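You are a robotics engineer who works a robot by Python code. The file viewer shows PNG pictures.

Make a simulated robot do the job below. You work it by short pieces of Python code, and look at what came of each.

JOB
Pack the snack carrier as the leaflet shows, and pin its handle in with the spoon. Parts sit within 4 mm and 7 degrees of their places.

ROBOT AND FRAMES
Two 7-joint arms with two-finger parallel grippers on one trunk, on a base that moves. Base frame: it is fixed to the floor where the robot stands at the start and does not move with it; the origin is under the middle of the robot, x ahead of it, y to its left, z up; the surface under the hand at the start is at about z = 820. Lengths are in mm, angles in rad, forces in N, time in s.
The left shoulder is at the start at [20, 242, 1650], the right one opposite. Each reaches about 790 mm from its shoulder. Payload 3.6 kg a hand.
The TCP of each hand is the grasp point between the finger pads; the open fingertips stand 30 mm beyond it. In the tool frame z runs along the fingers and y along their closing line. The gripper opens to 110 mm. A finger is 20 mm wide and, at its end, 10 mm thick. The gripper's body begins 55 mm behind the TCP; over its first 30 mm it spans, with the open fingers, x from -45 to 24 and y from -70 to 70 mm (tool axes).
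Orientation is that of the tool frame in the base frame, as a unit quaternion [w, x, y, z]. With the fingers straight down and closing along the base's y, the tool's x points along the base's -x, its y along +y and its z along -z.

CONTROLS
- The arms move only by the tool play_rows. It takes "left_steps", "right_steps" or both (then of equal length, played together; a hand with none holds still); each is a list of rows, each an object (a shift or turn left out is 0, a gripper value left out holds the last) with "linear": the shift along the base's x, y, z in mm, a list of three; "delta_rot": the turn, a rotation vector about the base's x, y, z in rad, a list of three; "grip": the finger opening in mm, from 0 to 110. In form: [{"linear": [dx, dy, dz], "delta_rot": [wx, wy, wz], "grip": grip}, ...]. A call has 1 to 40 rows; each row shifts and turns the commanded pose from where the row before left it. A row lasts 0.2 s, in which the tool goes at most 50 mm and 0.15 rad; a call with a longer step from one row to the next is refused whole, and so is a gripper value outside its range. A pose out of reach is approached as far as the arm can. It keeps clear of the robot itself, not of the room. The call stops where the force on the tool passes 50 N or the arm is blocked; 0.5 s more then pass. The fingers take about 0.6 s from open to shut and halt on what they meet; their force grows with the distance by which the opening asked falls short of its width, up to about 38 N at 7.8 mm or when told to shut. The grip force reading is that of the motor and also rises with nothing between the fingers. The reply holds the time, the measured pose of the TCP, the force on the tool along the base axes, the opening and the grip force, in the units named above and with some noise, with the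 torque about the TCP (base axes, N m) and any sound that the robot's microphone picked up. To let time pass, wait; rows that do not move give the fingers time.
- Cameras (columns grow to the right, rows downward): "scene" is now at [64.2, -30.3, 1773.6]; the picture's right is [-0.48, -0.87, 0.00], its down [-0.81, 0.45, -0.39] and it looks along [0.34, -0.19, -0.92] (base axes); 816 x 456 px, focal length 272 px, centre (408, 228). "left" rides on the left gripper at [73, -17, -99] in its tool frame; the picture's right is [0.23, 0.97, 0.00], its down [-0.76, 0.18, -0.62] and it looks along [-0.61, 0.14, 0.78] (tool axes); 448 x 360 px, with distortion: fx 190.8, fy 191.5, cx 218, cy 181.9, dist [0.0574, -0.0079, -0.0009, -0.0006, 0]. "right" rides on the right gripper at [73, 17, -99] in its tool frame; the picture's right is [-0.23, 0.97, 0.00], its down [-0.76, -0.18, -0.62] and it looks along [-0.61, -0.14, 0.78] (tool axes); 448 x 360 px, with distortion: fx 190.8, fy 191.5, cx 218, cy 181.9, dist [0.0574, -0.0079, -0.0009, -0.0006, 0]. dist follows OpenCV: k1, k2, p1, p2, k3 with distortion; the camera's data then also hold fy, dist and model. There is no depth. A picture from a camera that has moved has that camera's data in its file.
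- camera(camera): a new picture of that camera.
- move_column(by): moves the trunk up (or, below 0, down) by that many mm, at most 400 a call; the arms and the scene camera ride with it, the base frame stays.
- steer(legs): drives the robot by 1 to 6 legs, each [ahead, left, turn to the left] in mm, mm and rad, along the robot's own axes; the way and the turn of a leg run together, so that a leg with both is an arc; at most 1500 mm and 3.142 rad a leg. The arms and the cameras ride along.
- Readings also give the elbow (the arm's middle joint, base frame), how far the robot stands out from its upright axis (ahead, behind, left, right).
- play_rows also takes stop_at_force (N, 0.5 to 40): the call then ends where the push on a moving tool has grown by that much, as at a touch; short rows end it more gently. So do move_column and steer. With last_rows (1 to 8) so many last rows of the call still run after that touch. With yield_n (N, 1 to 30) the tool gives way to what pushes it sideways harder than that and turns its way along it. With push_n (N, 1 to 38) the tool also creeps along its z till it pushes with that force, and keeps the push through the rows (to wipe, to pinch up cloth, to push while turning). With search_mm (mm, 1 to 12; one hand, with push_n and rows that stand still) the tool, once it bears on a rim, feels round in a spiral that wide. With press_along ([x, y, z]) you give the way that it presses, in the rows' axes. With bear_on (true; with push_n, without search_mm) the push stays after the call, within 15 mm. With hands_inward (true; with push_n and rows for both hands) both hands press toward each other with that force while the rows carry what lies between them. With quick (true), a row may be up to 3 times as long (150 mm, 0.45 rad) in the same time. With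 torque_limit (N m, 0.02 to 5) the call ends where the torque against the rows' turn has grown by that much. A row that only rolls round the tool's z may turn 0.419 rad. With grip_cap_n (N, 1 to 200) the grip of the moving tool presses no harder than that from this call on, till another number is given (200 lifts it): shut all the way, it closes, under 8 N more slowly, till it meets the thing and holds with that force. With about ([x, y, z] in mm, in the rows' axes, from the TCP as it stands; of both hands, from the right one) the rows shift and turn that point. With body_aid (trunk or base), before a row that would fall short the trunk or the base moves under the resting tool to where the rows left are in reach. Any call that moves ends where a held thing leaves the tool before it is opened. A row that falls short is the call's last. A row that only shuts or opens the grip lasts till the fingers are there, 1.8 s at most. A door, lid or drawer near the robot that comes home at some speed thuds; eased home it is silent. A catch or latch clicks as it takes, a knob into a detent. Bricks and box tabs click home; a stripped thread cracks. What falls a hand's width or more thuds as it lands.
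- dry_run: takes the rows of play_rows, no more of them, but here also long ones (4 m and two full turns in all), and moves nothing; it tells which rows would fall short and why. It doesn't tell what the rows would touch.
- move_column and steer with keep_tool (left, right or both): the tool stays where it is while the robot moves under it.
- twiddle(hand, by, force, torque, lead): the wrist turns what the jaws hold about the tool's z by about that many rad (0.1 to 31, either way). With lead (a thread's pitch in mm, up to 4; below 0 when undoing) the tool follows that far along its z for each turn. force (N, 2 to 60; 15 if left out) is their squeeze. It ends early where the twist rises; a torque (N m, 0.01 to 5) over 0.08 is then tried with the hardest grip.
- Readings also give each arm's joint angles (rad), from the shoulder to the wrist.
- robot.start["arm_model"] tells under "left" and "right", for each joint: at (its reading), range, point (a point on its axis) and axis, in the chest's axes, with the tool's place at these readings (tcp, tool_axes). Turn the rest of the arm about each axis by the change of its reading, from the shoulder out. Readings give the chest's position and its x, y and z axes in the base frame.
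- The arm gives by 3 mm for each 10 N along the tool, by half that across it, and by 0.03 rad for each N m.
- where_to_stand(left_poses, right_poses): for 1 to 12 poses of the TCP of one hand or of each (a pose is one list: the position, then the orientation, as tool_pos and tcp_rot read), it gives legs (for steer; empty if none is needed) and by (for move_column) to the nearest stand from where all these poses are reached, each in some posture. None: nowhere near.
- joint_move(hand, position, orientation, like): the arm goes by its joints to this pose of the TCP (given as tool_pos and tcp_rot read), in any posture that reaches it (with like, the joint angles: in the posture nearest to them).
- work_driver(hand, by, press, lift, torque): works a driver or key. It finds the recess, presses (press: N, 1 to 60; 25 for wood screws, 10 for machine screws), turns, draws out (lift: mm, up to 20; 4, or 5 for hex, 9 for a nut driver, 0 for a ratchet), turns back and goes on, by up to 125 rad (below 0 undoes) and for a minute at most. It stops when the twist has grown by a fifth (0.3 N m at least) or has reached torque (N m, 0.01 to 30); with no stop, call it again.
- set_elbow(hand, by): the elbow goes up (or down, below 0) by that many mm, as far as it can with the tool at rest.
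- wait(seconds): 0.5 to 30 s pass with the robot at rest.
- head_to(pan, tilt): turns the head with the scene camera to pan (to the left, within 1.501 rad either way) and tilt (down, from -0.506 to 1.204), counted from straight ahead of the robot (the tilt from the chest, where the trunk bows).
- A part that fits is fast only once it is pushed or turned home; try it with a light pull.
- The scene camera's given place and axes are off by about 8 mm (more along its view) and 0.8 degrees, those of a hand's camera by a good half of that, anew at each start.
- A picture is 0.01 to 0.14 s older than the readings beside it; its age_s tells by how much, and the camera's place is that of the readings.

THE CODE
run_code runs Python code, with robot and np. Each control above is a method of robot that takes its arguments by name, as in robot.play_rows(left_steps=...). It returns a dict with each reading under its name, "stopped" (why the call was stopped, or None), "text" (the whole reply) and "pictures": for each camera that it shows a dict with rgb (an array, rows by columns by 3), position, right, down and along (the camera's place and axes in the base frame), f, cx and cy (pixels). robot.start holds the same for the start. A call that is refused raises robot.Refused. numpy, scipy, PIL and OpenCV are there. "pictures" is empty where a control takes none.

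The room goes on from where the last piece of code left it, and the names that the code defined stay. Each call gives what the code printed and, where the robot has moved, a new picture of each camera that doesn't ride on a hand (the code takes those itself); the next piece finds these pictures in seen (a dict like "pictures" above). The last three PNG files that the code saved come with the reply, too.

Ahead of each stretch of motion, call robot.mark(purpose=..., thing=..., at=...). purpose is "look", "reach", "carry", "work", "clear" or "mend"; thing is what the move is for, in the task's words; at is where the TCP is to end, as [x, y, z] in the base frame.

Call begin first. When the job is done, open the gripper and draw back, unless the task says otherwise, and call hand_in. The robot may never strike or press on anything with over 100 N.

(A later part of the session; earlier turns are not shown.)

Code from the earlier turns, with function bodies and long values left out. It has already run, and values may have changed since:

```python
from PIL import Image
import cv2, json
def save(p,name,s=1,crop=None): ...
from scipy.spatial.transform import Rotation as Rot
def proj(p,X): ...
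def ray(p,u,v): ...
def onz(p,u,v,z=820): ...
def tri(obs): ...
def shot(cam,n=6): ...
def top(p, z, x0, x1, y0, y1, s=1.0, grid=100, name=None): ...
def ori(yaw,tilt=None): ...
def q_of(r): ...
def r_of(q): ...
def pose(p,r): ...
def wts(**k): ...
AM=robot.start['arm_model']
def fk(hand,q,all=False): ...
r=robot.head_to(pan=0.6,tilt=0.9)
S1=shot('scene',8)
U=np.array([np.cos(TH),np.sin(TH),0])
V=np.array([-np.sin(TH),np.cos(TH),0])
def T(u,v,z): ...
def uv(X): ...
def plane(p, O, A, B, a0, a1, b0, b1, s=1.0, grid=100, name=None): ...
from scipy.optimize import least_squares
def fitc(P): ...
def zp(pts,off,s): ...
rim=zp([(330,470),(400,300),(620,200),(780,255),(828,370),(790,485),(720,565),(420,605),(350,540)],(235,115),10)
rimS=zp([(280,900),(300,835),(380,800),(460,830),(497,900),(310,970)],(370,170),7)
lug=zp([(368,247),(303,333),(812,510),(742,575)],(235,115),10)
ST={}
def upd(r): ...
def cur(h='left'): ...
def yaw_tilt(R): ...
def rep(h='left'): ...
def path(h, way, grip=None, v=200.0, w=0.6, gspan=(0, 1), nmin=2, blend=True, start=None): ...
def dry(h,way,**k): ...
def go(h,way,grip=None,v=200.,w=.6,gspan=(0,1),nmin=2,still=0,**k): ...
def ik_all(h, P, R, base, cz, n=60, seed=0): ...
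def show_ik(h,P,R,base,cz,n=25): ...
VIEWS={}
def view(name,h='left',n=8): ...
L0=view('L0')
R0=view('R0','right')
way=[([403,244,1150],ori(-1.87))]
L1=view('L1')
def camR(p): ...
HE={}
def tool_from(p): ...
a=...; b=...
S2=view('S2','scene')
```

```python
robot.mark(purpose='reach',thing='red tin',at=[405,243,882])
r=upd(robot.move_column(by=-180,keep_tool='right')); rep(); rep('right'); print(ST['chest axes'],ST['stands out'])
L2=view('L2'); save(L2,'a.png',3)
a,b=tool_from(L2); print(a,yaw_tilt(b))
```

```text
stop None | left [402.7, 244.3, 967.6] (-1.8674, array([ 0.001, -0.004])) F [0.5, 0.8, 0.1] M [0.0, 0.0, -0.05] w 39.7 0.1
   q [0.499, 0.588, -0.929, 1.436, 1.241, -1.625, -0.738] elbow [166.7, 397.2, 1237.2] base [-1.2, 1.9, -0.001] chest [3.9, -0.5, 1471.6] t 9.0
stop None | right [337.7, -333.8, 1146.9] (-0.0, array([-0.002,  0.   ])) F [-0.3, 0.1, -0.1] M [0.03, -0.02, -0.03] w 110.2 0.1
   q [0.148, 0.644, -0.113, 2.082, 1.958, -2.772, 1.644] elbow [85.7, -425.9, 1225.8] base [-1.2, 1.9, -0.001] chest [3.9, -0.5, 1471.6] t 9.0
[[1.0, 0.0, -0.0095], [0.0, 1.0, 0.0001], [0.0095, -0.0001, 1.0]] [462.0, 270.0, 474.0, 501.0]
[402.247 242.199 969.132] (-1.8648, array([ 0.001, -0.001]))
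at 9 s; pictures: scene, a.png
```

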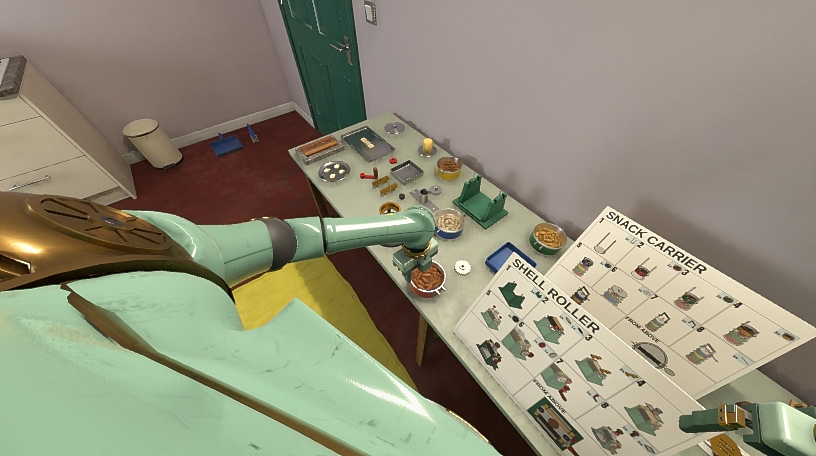

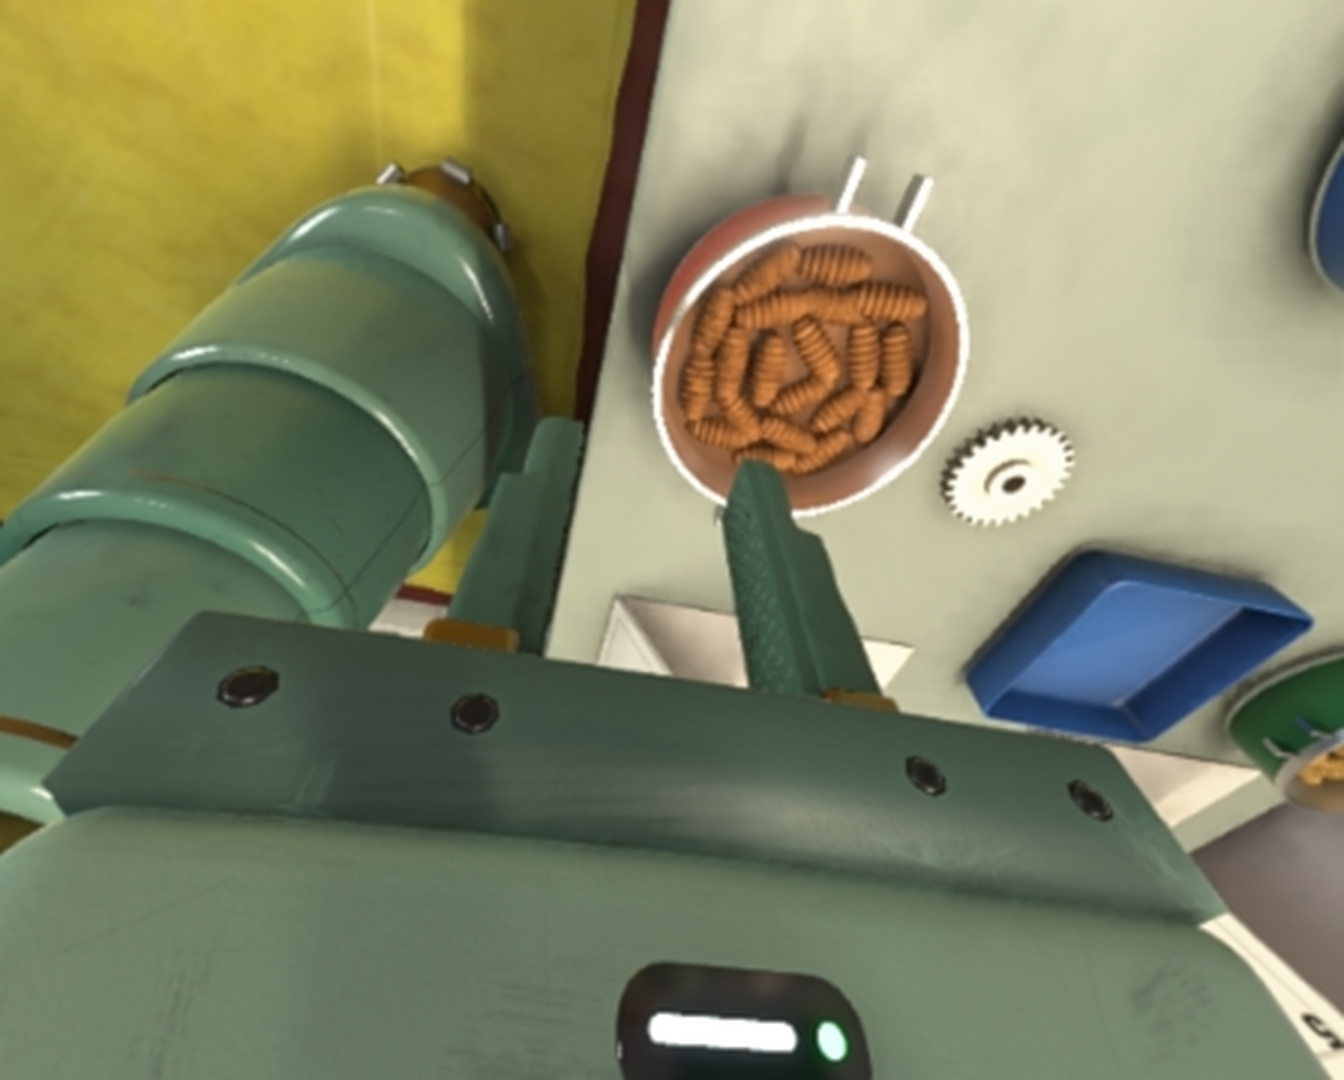

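```python
def over(p,name,lines=(),pts=(),crop=None,s=4,gamma=1.,ticks=True):
    crop=crop or (0,0,p['rgb'].shape[1],p['rgb'].shape[0])
    a=p['rgb'][crop[1]:crop[3],crop[0]:crop[2]]
    if gamma!=1: a=(255*(a/255.)**gamma).astype(np.uint8)
    im=cv2.resize(a,None,fx=s,fy=s,interpolation=cv2.INTER_CUBIC)
    f=lambda X:((proj(p,np.array(X))-crop[:2]+.5)*s-.5)
    for l in lines:
        w=f(l)
        if np.abs(w).max()<2e4: cv2.polylines(im,[np.round(w*16).astype(np.int32)],False,(0,255,255),1,cv2.LINE_AA,4)
    for X in pts:
        w=f(X); cv2.circle(im,(int(w[0]*16),int(w[1]*16)),40,(255,0,255),-1,cv2.LINE_AA,4)
    if ticks:
        st=10 if s>=6 else 20
        for x in range((crop[0]//st+1)*st,crop[2],st):
            c=int((x-crop[0]+.5)*s); cv2.line(im,(c,0),(c,8),(255,0,0),1); cv2.putText(im,str(x),(c-12,20),0,.4,(255,0,0),1)
        for y in range((crop[1]//st+1)*st,crop[3],st):
            c=int((y-crop[1]+.5)*s); cv2.line(im,(0,c),(8,c),(255,0,0),1); cv2.putText(im,str(y),(10,c+4),0,.4,(255,0,0),1)
    if name: Image.fromarray(im).save(name)
    return im
def fingers(p,tool=None):
    a,b=tool or tool_from(p); w=p['w']/2; L=[]
    for sg in(-1,1):
        L.append(a+b.apply([[10,sg*w,-40],[10,sg*w,30],[-10,sg*w,30],[-10,sg*w,-40]]))
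        L.append(a+b.apply([[10,sg*w,30],[10,sg*(w+10),30],[10,sg*(w+10),0]]))
    L.append(a+b.apply([[24,-70,-55],[24,70,-55]]))
    return L
over(L0,'a.png',fingers(L0),crop=(60,110,380,260),s=5,gamma=.7)
over(L2,'b.png',fingers(L2),crop=(130,40,340,250),s=7,gamma=.8)
over(L1,'c.png',[],crop=(190,25,330,185),s=9)
```

```text
at 9 s; pictures: a.png, b.png, c.png
```

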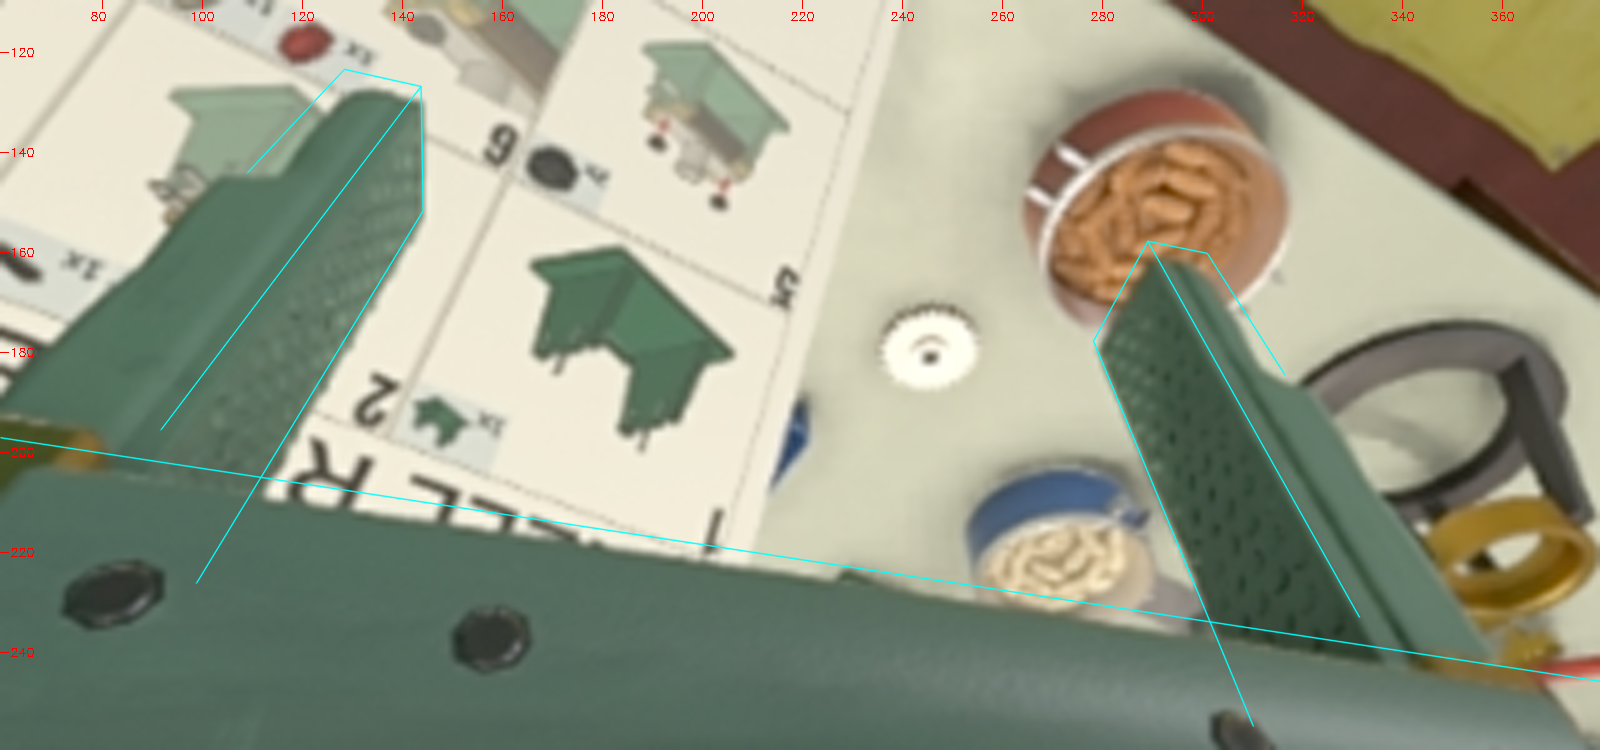

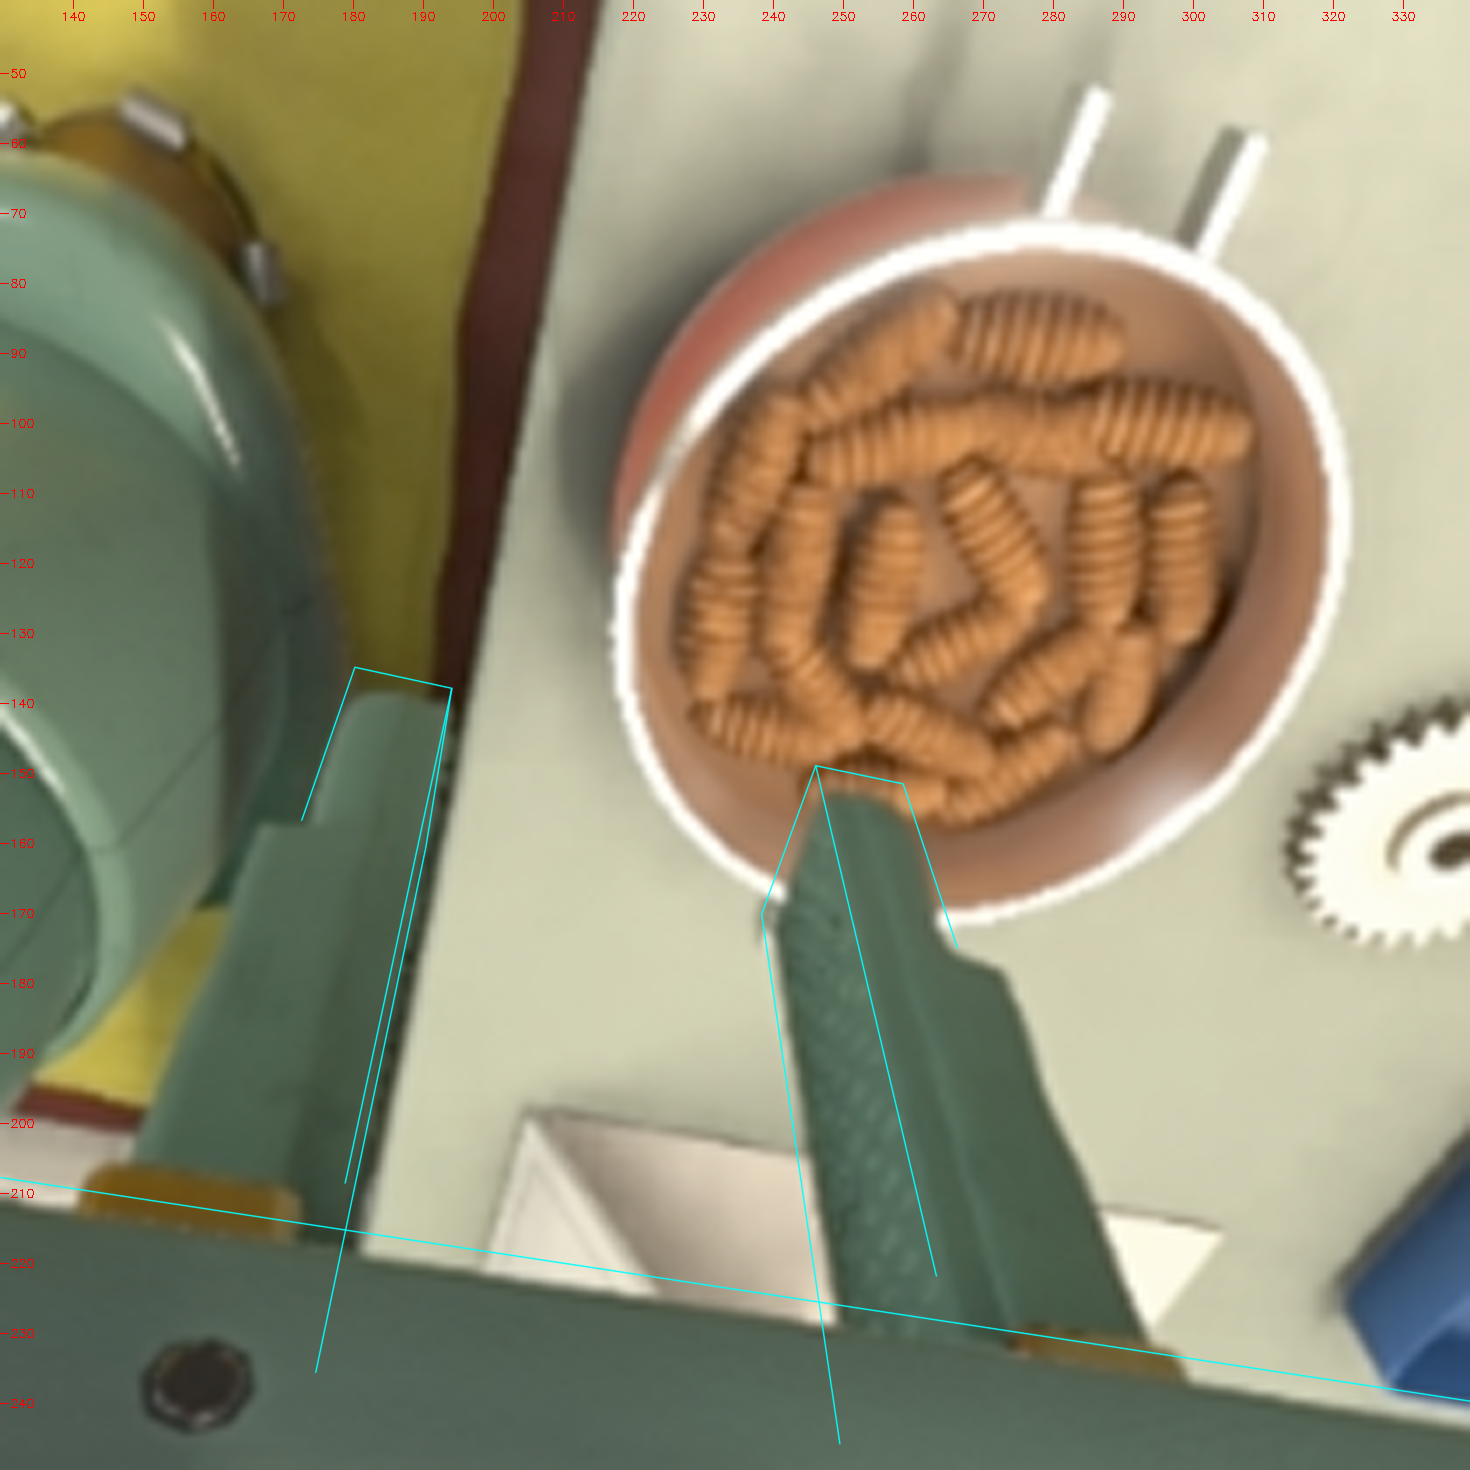

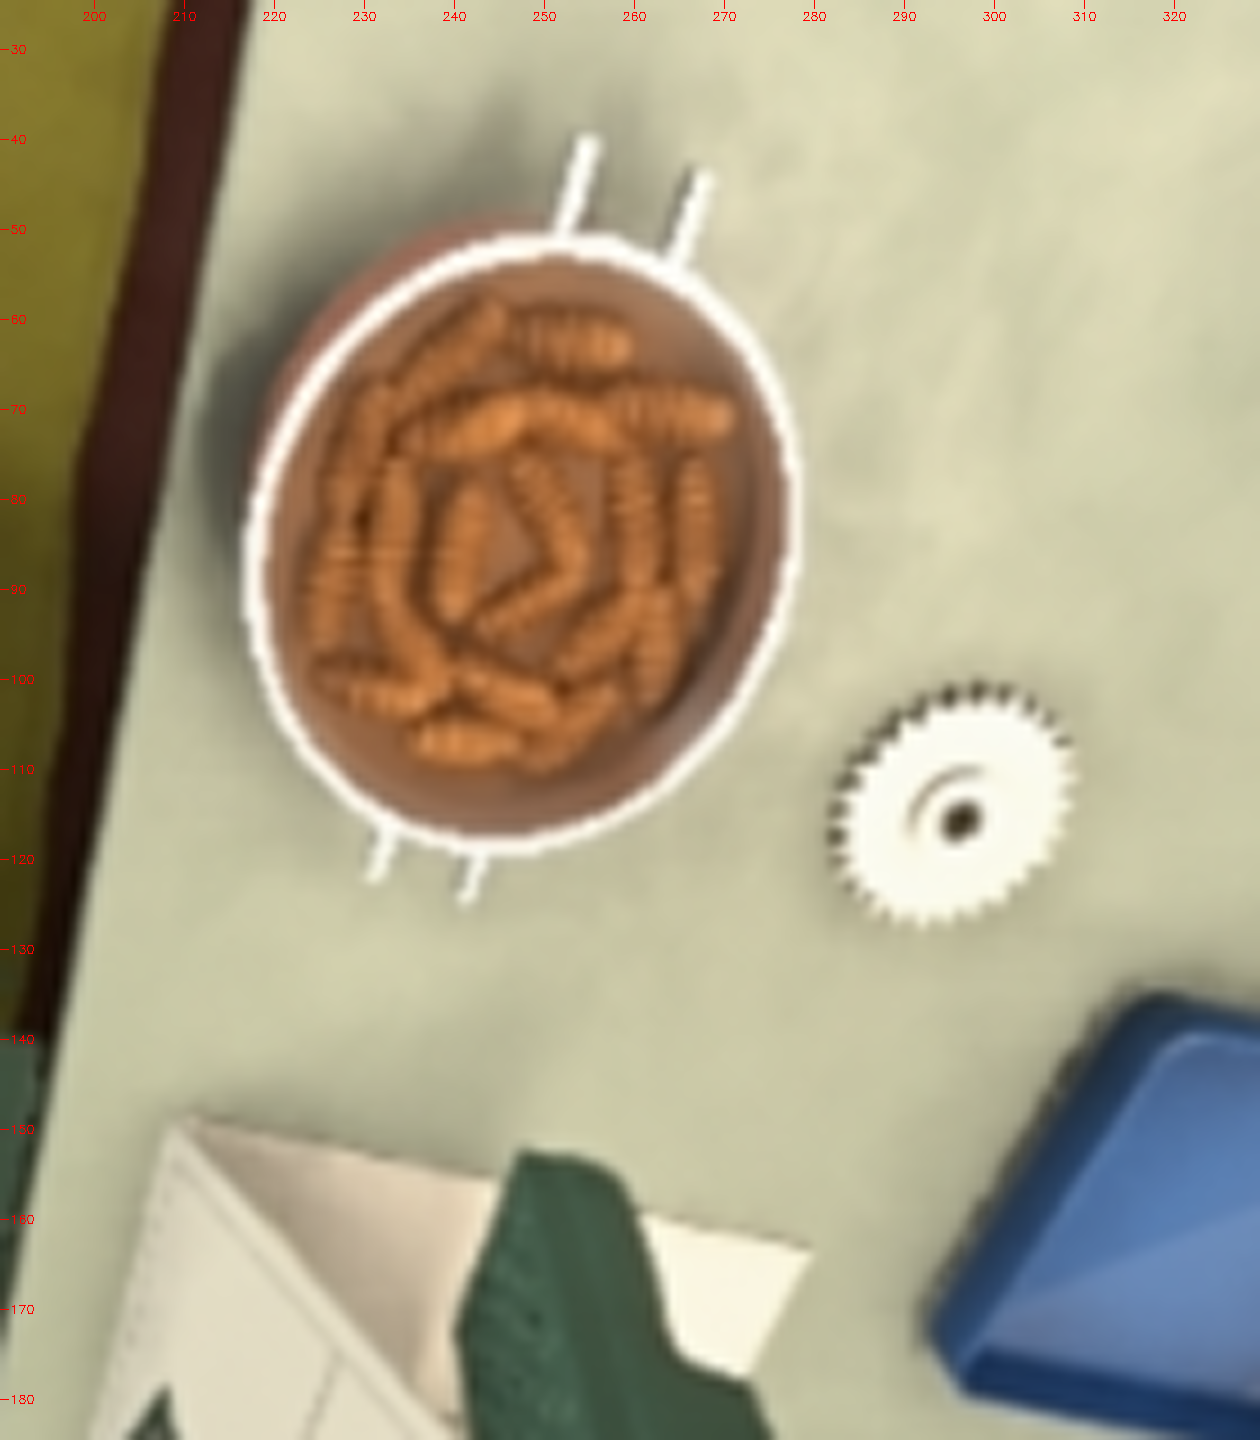

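```python
from scipy.ndimage import map_coordinates
def circ(c,r,n=72,R=None):
    t=np.linspace(0,2*np.pi,n+1); X=np.c_[r*np.cos(t),r*np.sin(t),0*t]
    if R is not None: X=R.apply(X)
    return X+np.array(c)
def ridge(p,c,r,span=8,thr=225):
    g=p['rgb'].astype(float).min(2); out=[]
    for t in np.linspace(0,2*np.pi,48,endpoint=False):
        rr=np.linspace(r-span,r+span,81); w=proj(p,np.array(c)+np.c_[rr*np.cos(t),rr*np.sin(t),0*rr])
        v=map_coordinates(g,[w[:,1],w[:,0]],order=3); k=np.clip(v-thr+15,0,None)
        if v.max()>thr and (k>0).sum()*span/40<5: out.append(k@w/k.sum())
    return out
print(fitc([onz(L1,a,b,875) for a,b in zp([(252,570),(560,243),(797,510),(500,848)],(190,25),9)]),fitc([onz(L2,a,b,875) for a,b in zp([(623,630),(1040,232),(1340,520),(980,918)],(130,40),7)]))
c1=fitc([onz(L1,a,b,875) for a,b in zp([(252,570),(560,243),(797,510),(500,848)],(190,25),9)]); c2=fitc([onz(L2,a,b,875) for a,b in zp([(623,630),(1040,232),(1340,520),(980,918)],(130,40),7)])
rim1=ridge(L1,[*c1[0],875],c1[1],5); rim2=ridge(L2,[*c2[0],875],c2[1],5)
rim0=zp([(337,470),(350,390),(400,310),(500,238),(620,210),(720,220),(822,415),(785,483),(722,557)],(235,115),10)
z0=lambda *a: zp([a],(60,110),5)[0]; z1=lambda *a: zp([a],(190,25),9)[0]; z2=lambda *a: zp([a],(130,40),7)[0]
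PT={'gear':[('L0',*z0(930,357)),('L1',*z1(960,821)),('L2',337.5,161.1)],
 'corner':[('L0',242.7,96.7),('L1',*z1(170,1122)),('L2',*z2(527,1110))],
 'la':[('L1',*z1(591,135)),('L2',*z2(1101,89)),('L0',*lug[2])],'lb':[('L1',*z1(706,171)),('L2',*z2(1260,135)),('L0',*lug[3])],
 'lc':[('L1',*z1(372,882)),('L0',*lug[0])],'ld':[('L1',*z1(464,905)),('L0',*lug[1])],
 'plate':[('L1',*z1(812,1249)),('L2',*z2(1224,1233))],
 's1':[('L1',*z1(732,417)),('L2',*z2(1252,440))],'s2':[('L1',*z1(455,620)),('L2',*z2(868,668))]}
FING=[('L0',[10,-55,30],z0(422,101)),('L0',[-10,-55,30],z0(424,226)),('L0',[10,55,30],z0(1153,258)),('L0',[-10,55,30],z0(1100,353)),('L2',[10,-19.9,30],z2(449,705)),('L2',[10,19.9,30],z2(824,790)),('L2',[-10,19.9,30],z2(775,925))]
CAL={'left':np.zeros(6),'right':np.zeros(6)}
def fix(p,c=None,e=None):
    h=p['hand']; c=CAL[h] if c is None else c
    a,b=p['tool'] if 'tool' in p else tool_from(p)
    if e is not None: a=a+e[:3]; b=Rot.from_rotvec(e[3:])*b
    Rc,tc=HE[h]; M=b.as_matrix()@Rot.from_rotvec(c[3:]).as_matrix()@Rc
    q=dict(p); q['position']=a+b.apply(tc+c[:3]); q['right'],q['down'],q['along']=M.T; q['tool']=(a,b); return q
def rays(p,w):
    K=np.array([[p['f'],0,p['cx']],[0,p['fy'],p['cy']],[0,0,1.]])
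    ab=cv2.undistortPointsIter(np.array(w,float).reshape(-1,1,2),K,np.array(p['dist'],float),None,None,(3,50,1e-9))[:,0]
    return ab[:,:1]*p['right']+ab[:,1:]*p['down']+p['along']
def onzs(p,w,z):
    d=rays(p,w); return p['position']+d*((z-p['position'][2])/d[:,2:])
names=list(PT); vn=['L0','L1','L2']
def res(x,pr=False):
    c=x[:6]; Vv={n:fix(VIEWS[n],c,x[10+6*i:16+6*i]) for i,n in enumerate(vn)}; o=[c[:3]/2.5,c[3:]/.005]
    for i in range(3): o+=[x[10+6*i:13+6*i]/.7,x[13+6*i:16+6*i]/.002]
    for n,X,w in FING:
        a,b=Vv[n]['tool']; e=proj(Vv[n],a+b.apply(X))-w; o.append(e/.8)
        if pr: print('f',e)
    for n,w,sg in(('L0',rim0,1.5),('L1',rim1,1.5),('L2',rim2,1.)):
        e=np.linalg.norm(onzs(Vv[n],w,x[8])[:,:2]-x[6:8],axis=1)-x[9]; o.append(e/sg)
        if pr: print(n,len(w),e.mean(),e.std())
    for i,k in enumerate(names):
        es=[proj(Vv[n],x[28+3*i:31+3*i])-[a,b] for n,a,b in PT[k]]; o+= [e/.4 for e in es]
        if pr: print(k,x[28+3*i:31+3*i],np.round(es,1).tolist())
    return np.concatenate(o)
x0=np.r_[np.zeros(6),458,225,875,53,np.zeros(18),np.concatenate([tri([(VIEWS[n],a,b) for n,a,b in PT[k]])[0] for k in names])]
s=least_squares(res,x0,loss='soft_l1',x_scale='jac'); res(s.x,True); print(s.x[:10],s.x[10:28].reshape(3,6)); CAL['left']=s.x[:6].copy()
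```

```text
(array([453.108, 230.475]), np.float64(53.074346322920455), np.float64(0.03917383645836907)) (array([454.979, 229.793]), np.float64(52.52983397010191), np.float64(0.26539933422027717))
f [-0.021 -0.004]
f [-0.127 -0.193]
f [ 0.033 -0.643]
f [-0.411  0.203]
f [1.027 0.478]
f [-0.169 -0.671]
f [-1.072  1.139]
L0 9 0.30018727129988637 0.7490095194756529
L1 41 -0.01303715451266987 0.2169470218739122
L2 41 -0.016146205580082448 0.1520087883965885
gear [566.785 160.874 834.232] [[0.1, -0.4], [0.2, 0.0], [0.0, 0.1]]
corner [369.405  88.589 819.367] [[-0.5, 0.4], [-0.2, -0.5], [-0.2, 0.1]]
la [466.191 297.358 862.271] [[0.0, 0.1], [0.0, -0.0], [0.0, -0.0]]
lb [486.83  290.968 862.677] [[0.0, 0.0], [-0.0, -0.0], [0.0, 0.0]]
lc [425.582 168.136 863.09 ] [[0.2, 0.1], [0.1, -0.2]]
ld [446.774 161.808 864.687] [[0.5, 0.1], [0.2, -0.4]]
plate [552.591  34.294 823.03 ] [[-0.0, 0.0], [0.0, -0.0]]
s1 [497.142 252.393 857.713] [[0.0, -0.0], [-0.0, 0.0]]
s2 [443.437 219.395 854.678] [[-0.4, 0.1], [0.2, -0.1]]
[  0.633  -1.812   2.093  -0.006   0.003  -0.003 456.004 229.773 868.078
  53.75 ] [[-0.317  0.09  -0.288 -0.     0.001  0.001]
 [ 0.514 -0.846  0.203 -0.001 -0.001 -0.   ]
 [-0.127  0.588  0.071  0.     0.    -0.   ]]
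at 9 s; pictures: none, as the robot has not moved
```

```python
A0,A1,A2=[fix(VIEWS[n]) for n in vn]
c=np.array([456,229.8,0])
rows=[]
for p in (A0,A1,A2):
    rows.append(np.hstack([plane(p,c+[0,0,z],U,V,-75,75,-75,75,2.8,25) for z in (836,846,856,868)]))
Image.fromarray(np.vstack(rows)).save('a.png')
over(A2,'b.png',crop=(395,205,448,285),s=12,gamma=.7)
over(A1,'c.png',crop=(340,0,448,215),s=6,gamma=.8)
```

```text
at 9 s; pictures: a.png, b.png, c.png
```

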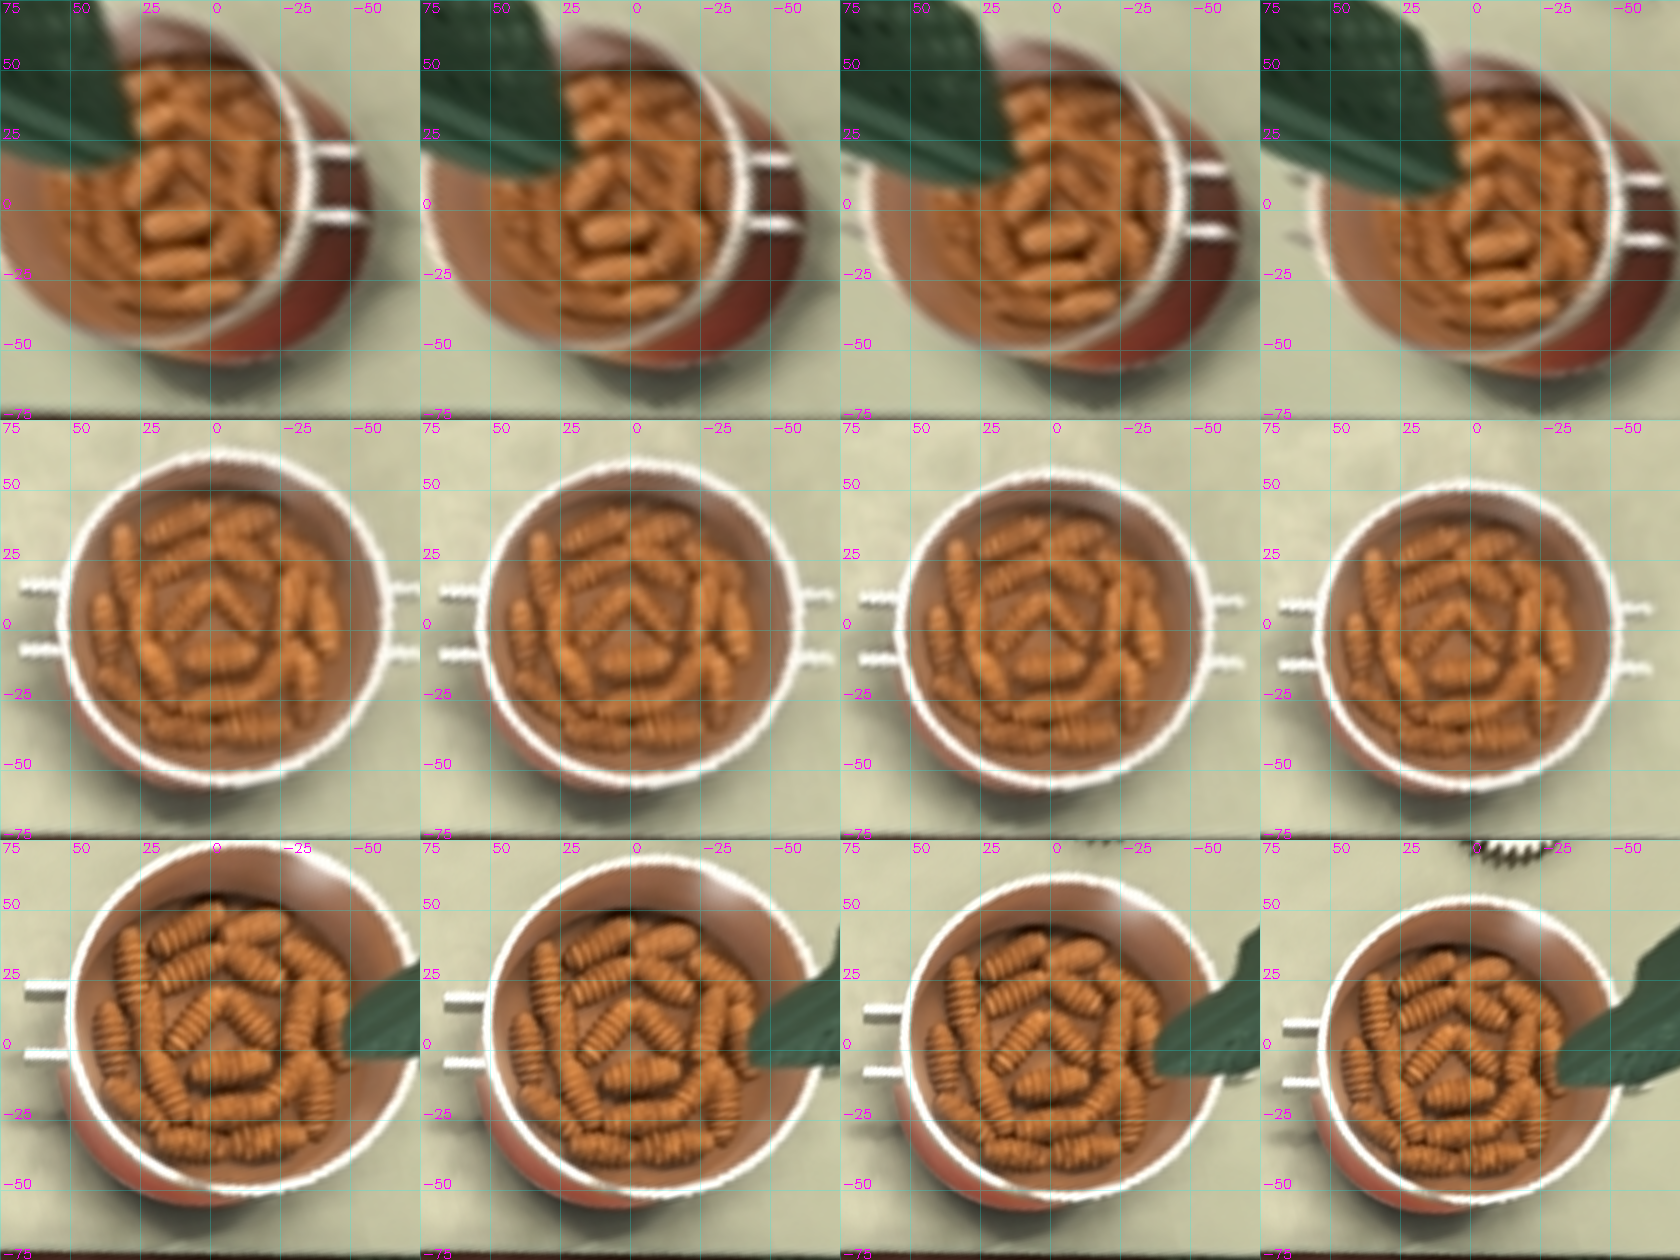

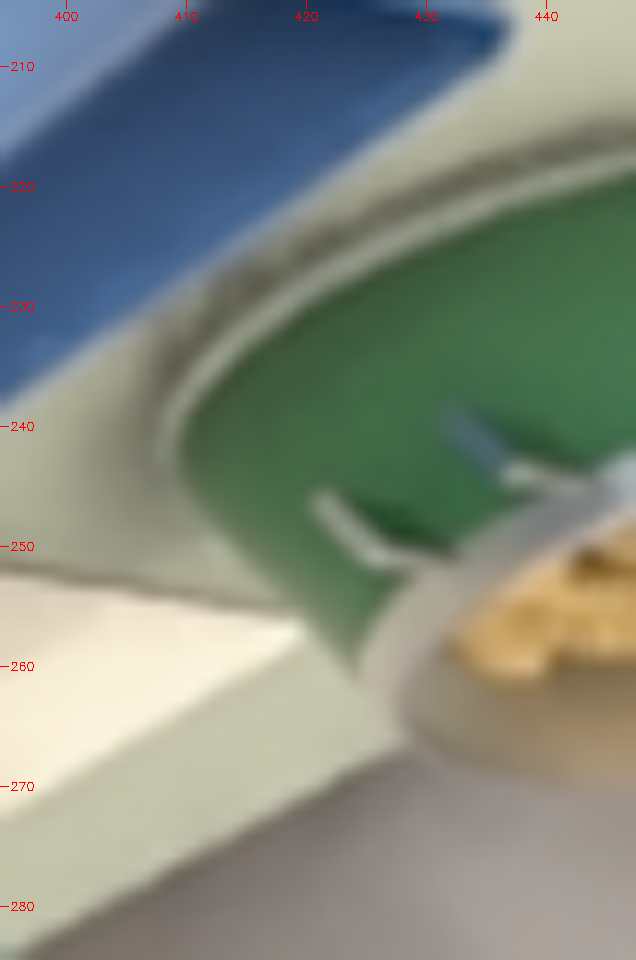

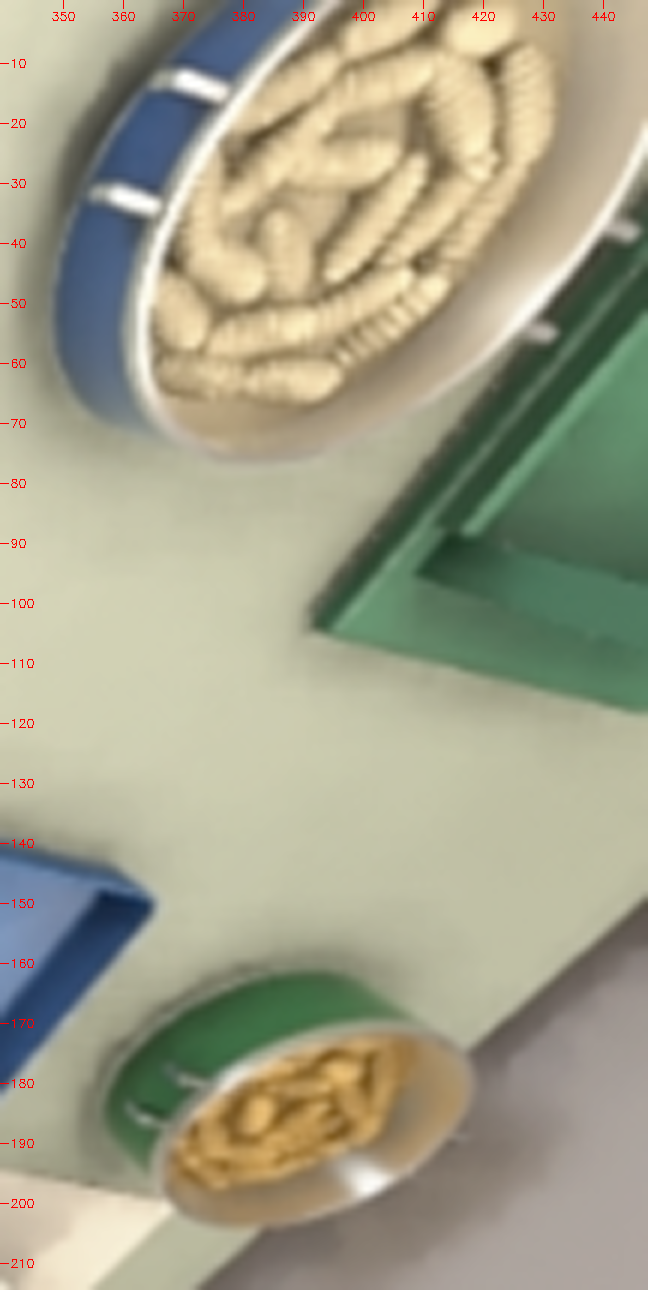

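```python
def look(name,h='left',n=8):
    p=view(name,h,n); a,b=tool_from(p); ST[h+'_tool_pos']=[round(float(x),2) for x in a]; ST[h+'_tcp_rot']=q_of(b)
    print(name,'tool',a,yaw_tilt(b)); return fix(p)
def sync(h='left'):
    look('_',h,3)
def tin_lines(c,R):
    # c: rim centre, R: tin axes (x along prongs, z up)
    L=[circ(c,55,R=R),circ(c,52.5,R=R)]
    for sx in(-1,1):
        for sy in(-1,1): L.append(c+R.apply([[sx*54,sy*9.8,-5],[sx*67.7,sy*9.8,-5],[sx*67.7,sy*12,-5],[sx*54,sy*12,-5]]))
    return L
RZ=lambda a: Rot.from_rotvec([0,0,a])
sync()
G=np.array([405.2,245.6,878]); Rg=ori(-1.873)
robot.mark(purpose='reach',thing='red tin',at=G.tolist())
go('left',[(G+[0,0,40],Rg),(G+[0,0,12],Rg)],grip=16,v=100)
go('left',[(G,Rg)],v=25,stop_at_force=4)
A3=look('L3')
over(A3,'a.png',tin_lines(np.array([456.1,229.7,868]),RZ(-1.873))+fingers(A3,A3['tool']),crop=(160,40,420,280),s=5)
```

```text
_ tool [402.247 242.199 969.132] (-1.8648, array([ 0.001, -0.001]))
stop None | left [403.1, 248.5, 889.8] (-1.8762, array([-0.   , -0.003])) F [0.6, -0.6, 0.5] M [-0.01, 0.03, 0.02] w 16.0 0.0
   q [0.494, 0.445, -0.958, 1.07, 1.101, -1.339, -0.991] elbow [172.9, 352.3, 1218.1] base [-1.2, 1.9, -0.001] chest [3.9, -0.5, 1471.7] t 10.5
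   >> left joints allow a turn about the tool's z of: [2.094, -4.538]
stop stopped in row 4 (left hand): the force on the tool changed by as much as was asked; the commanded pose now lies on the row's line, as far along as the tool got | left [405.1, 247.7, 887.9] (-1.8762, array([-0.   , -0.003])) F [0.9, 0.8, 0.9] M [0.01, -0.02, 0.02] w 16.1 0.3
   q [0.497, 0.433, -0.958, 1.047, 1.096, -1.326, -1.002] elbow [177.2, 352.9, 1217.9] base [-1.1, 1.9, -0.001] chest [3.7, -0.6, 1471.7] t 11.7
   >> left joints allow a turn about the tool's z of: [2.094, -4.538]
   >> stopped in row 4 (left hand): the force on the tool changed by as much as was asked; the commanded pose now lies on the row's line, as far along as the tool got
L3 tool [404.076 245.26  887.244] (-1.8737, array([ 0.001, -0.   ]))
at 12 s; pictures: scene, a.png
```

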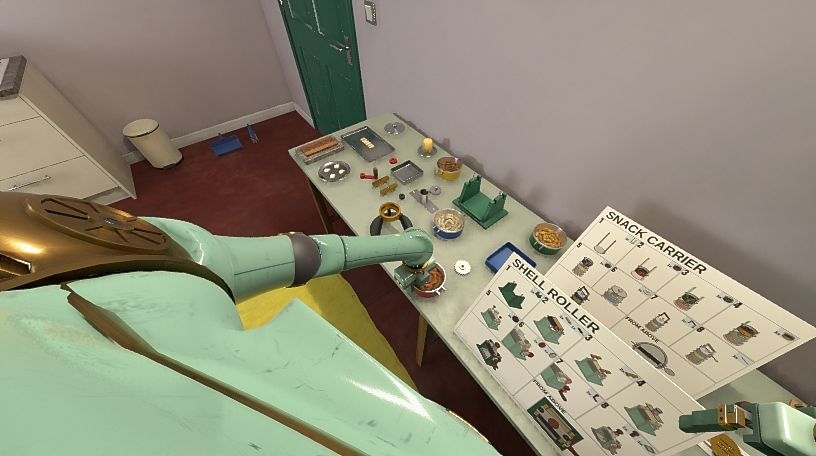

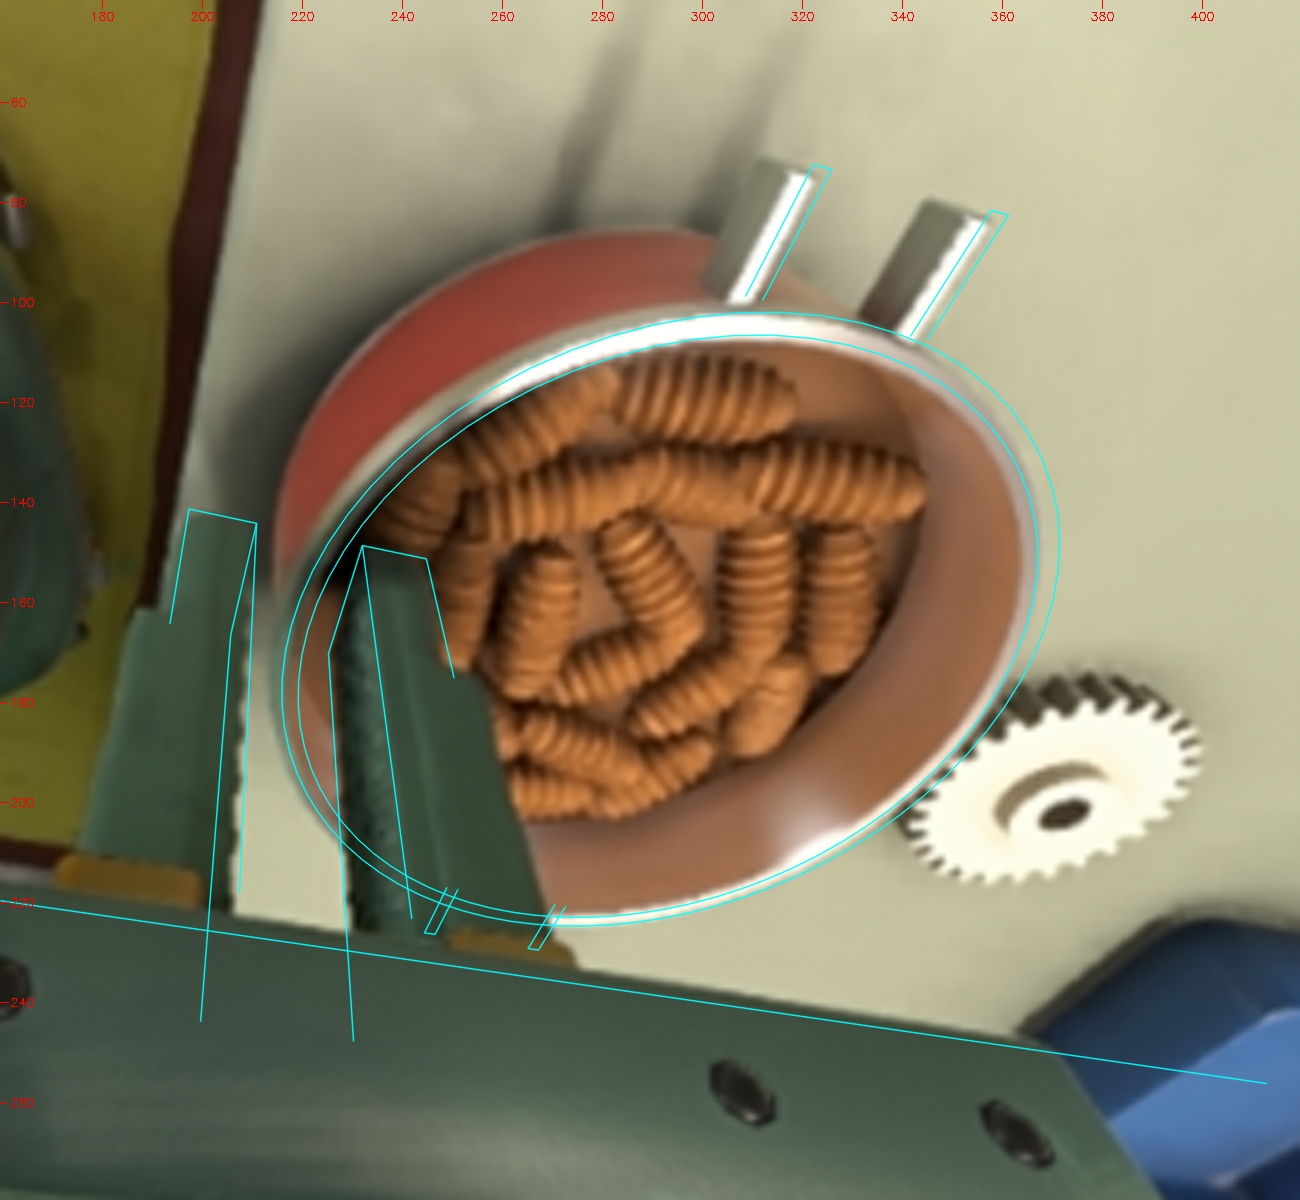

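```python
def hmap(pa,pb,c,zs,half=55,s=2,sig=7):
    best=[]
    for z in zs:
        a=plane(pa,c+[0,0,z],U,V,-half,half,-half,half,s,0).astype(np.float32)[...,0]; b=plane(pb,c+[0,0,z],U,V,-half,half,-half,half,s,0).astype(np.float32)[...,0]
        a=cv2.GaussianBlur(a,(0,0),1.5); b=cv2.GaussianBlur(b,(0,0),1.8)
        g=lambda x: cv2.GaussianBlur(x,(0,0),sig)
        best.append((g(a*b)-g(a)*g(b))/np.sqrt((g(a*a)-g(a)**2+1)*(g(b*b)-g(b)**2+1)))
    best=np.array(best); return np.array(zs)[best.argmax(0)],best.max(0)
for pa,pb in((A2,A3),(A1,A2),(A0,A2)):
    H,Q=hmap(pa,pb,c,np.arange(830,875,1.))
    print(np.where(Q>.75,H,0)[10::20,10::20].astype(int))
z3=lambda *a: zp([a],(160,40),5)[0]
print(tri([(A2,*z2(1101,89)),(A3,*z3(805,170))]),tri([(A2,*z2(1260,135)),(A3,*z3(982,215))]),tri([(A2,337.5,161.1),(A3,*z3(1065,814))]),tri([(A2,*z2(1252,440)),(A3,*z3(926,492))]))
over(A3,'a.png',crop=(190,110,290,210),s=12,gamma=.55)
```

```text
[[  0   0 841 862 863 865 864 864 846 865 835]
 [  0 832 868 844 843 843 844 846 865 865 865]
 [  0 874 850   0 838 838 845 845 846 866 866]
 [858 846 845 844 838 843 843 846 849 850   0]
 [869 846 845 845 850 844 844 856   0   0   0]
 [869 846 845 845 846 843 841 852 849   0   0]
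 [862 848 845 848 847 840 834 830   0   0   0]
 [862   0 848 846 846 841 841 834   0   0   0]
 [864 859   0   0 836 855   0   0   0   0 838]
 [830 830   0 843 835   0   0 837 830   0   0]
 [837 830   0 830   0   0   0   0   0   0   0]]
[[  0   0 870 872 873 874 873 872 872 832   0]
 [  0 869 872 852 858 857 856 872 873 874   0]
 [851 867 863 856 860 863 856 858 874 874 873]
 [863 868 867 857 858 857 857 861 859 874   0]
 [874 863 862 857 860 860 859 862   0   0   0]
 [874 867 867 860 863 858 861 857   0 851   0]
 [874 873 867 860 862 863 862 860   0   0   0]
 [  0 867 864 858 867 869 863 855 856 873 838]
 [874 874 868 865 873 874 871   0   0 872 872]
 [830 836 874 869 866 864 864   0 866 869 868]
 [830 857 842 830 874 874 874 868 855 858 851]]
[[  0   0   0   0 832 842 843 863   0   0 844]
 [  0   0   0   0   0 854   0   0   0 841 839]
 [  0   0 833   0   0   0   0   0   0 869 869]
 [  0   0   0   0   0   0 850 866   0   0   0]
 [  0   0   0   0 859   0   0   0 834   0   0]
 [871   0   0   0 856   0   0   0 854   0   0]
 [871   0   0 854 855   0   0   0 853   0   0]
 [871   0 854 854   0 863   0 856   0   0 835]
 [  0 870   0   0 839 865 861   0   0   0 841]
 [842   0 872 845 842   0 861   0   0   0   0]
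 [830 835 830 830 830 869 870 870 870   0 842]]
(array([469.061, 295.458, 852.547]), [array([-0.2,  0.3]), array([ 0.3, -0.4])]) (array([489.772, 289.185, 855.405]), [array([-0.1,  0.2]), array([ 0.3, -0.3])]) (array([570.964, 155.884, 827.928]), [array([-0.3,  0.2]), array([ 0.4, -0.2])]) (array([502.575, 247.777, 845.459]), [array([-0.1,  0.1]), array([ 0.1, -0.1])])
at 12 s; pictures: a.png
```

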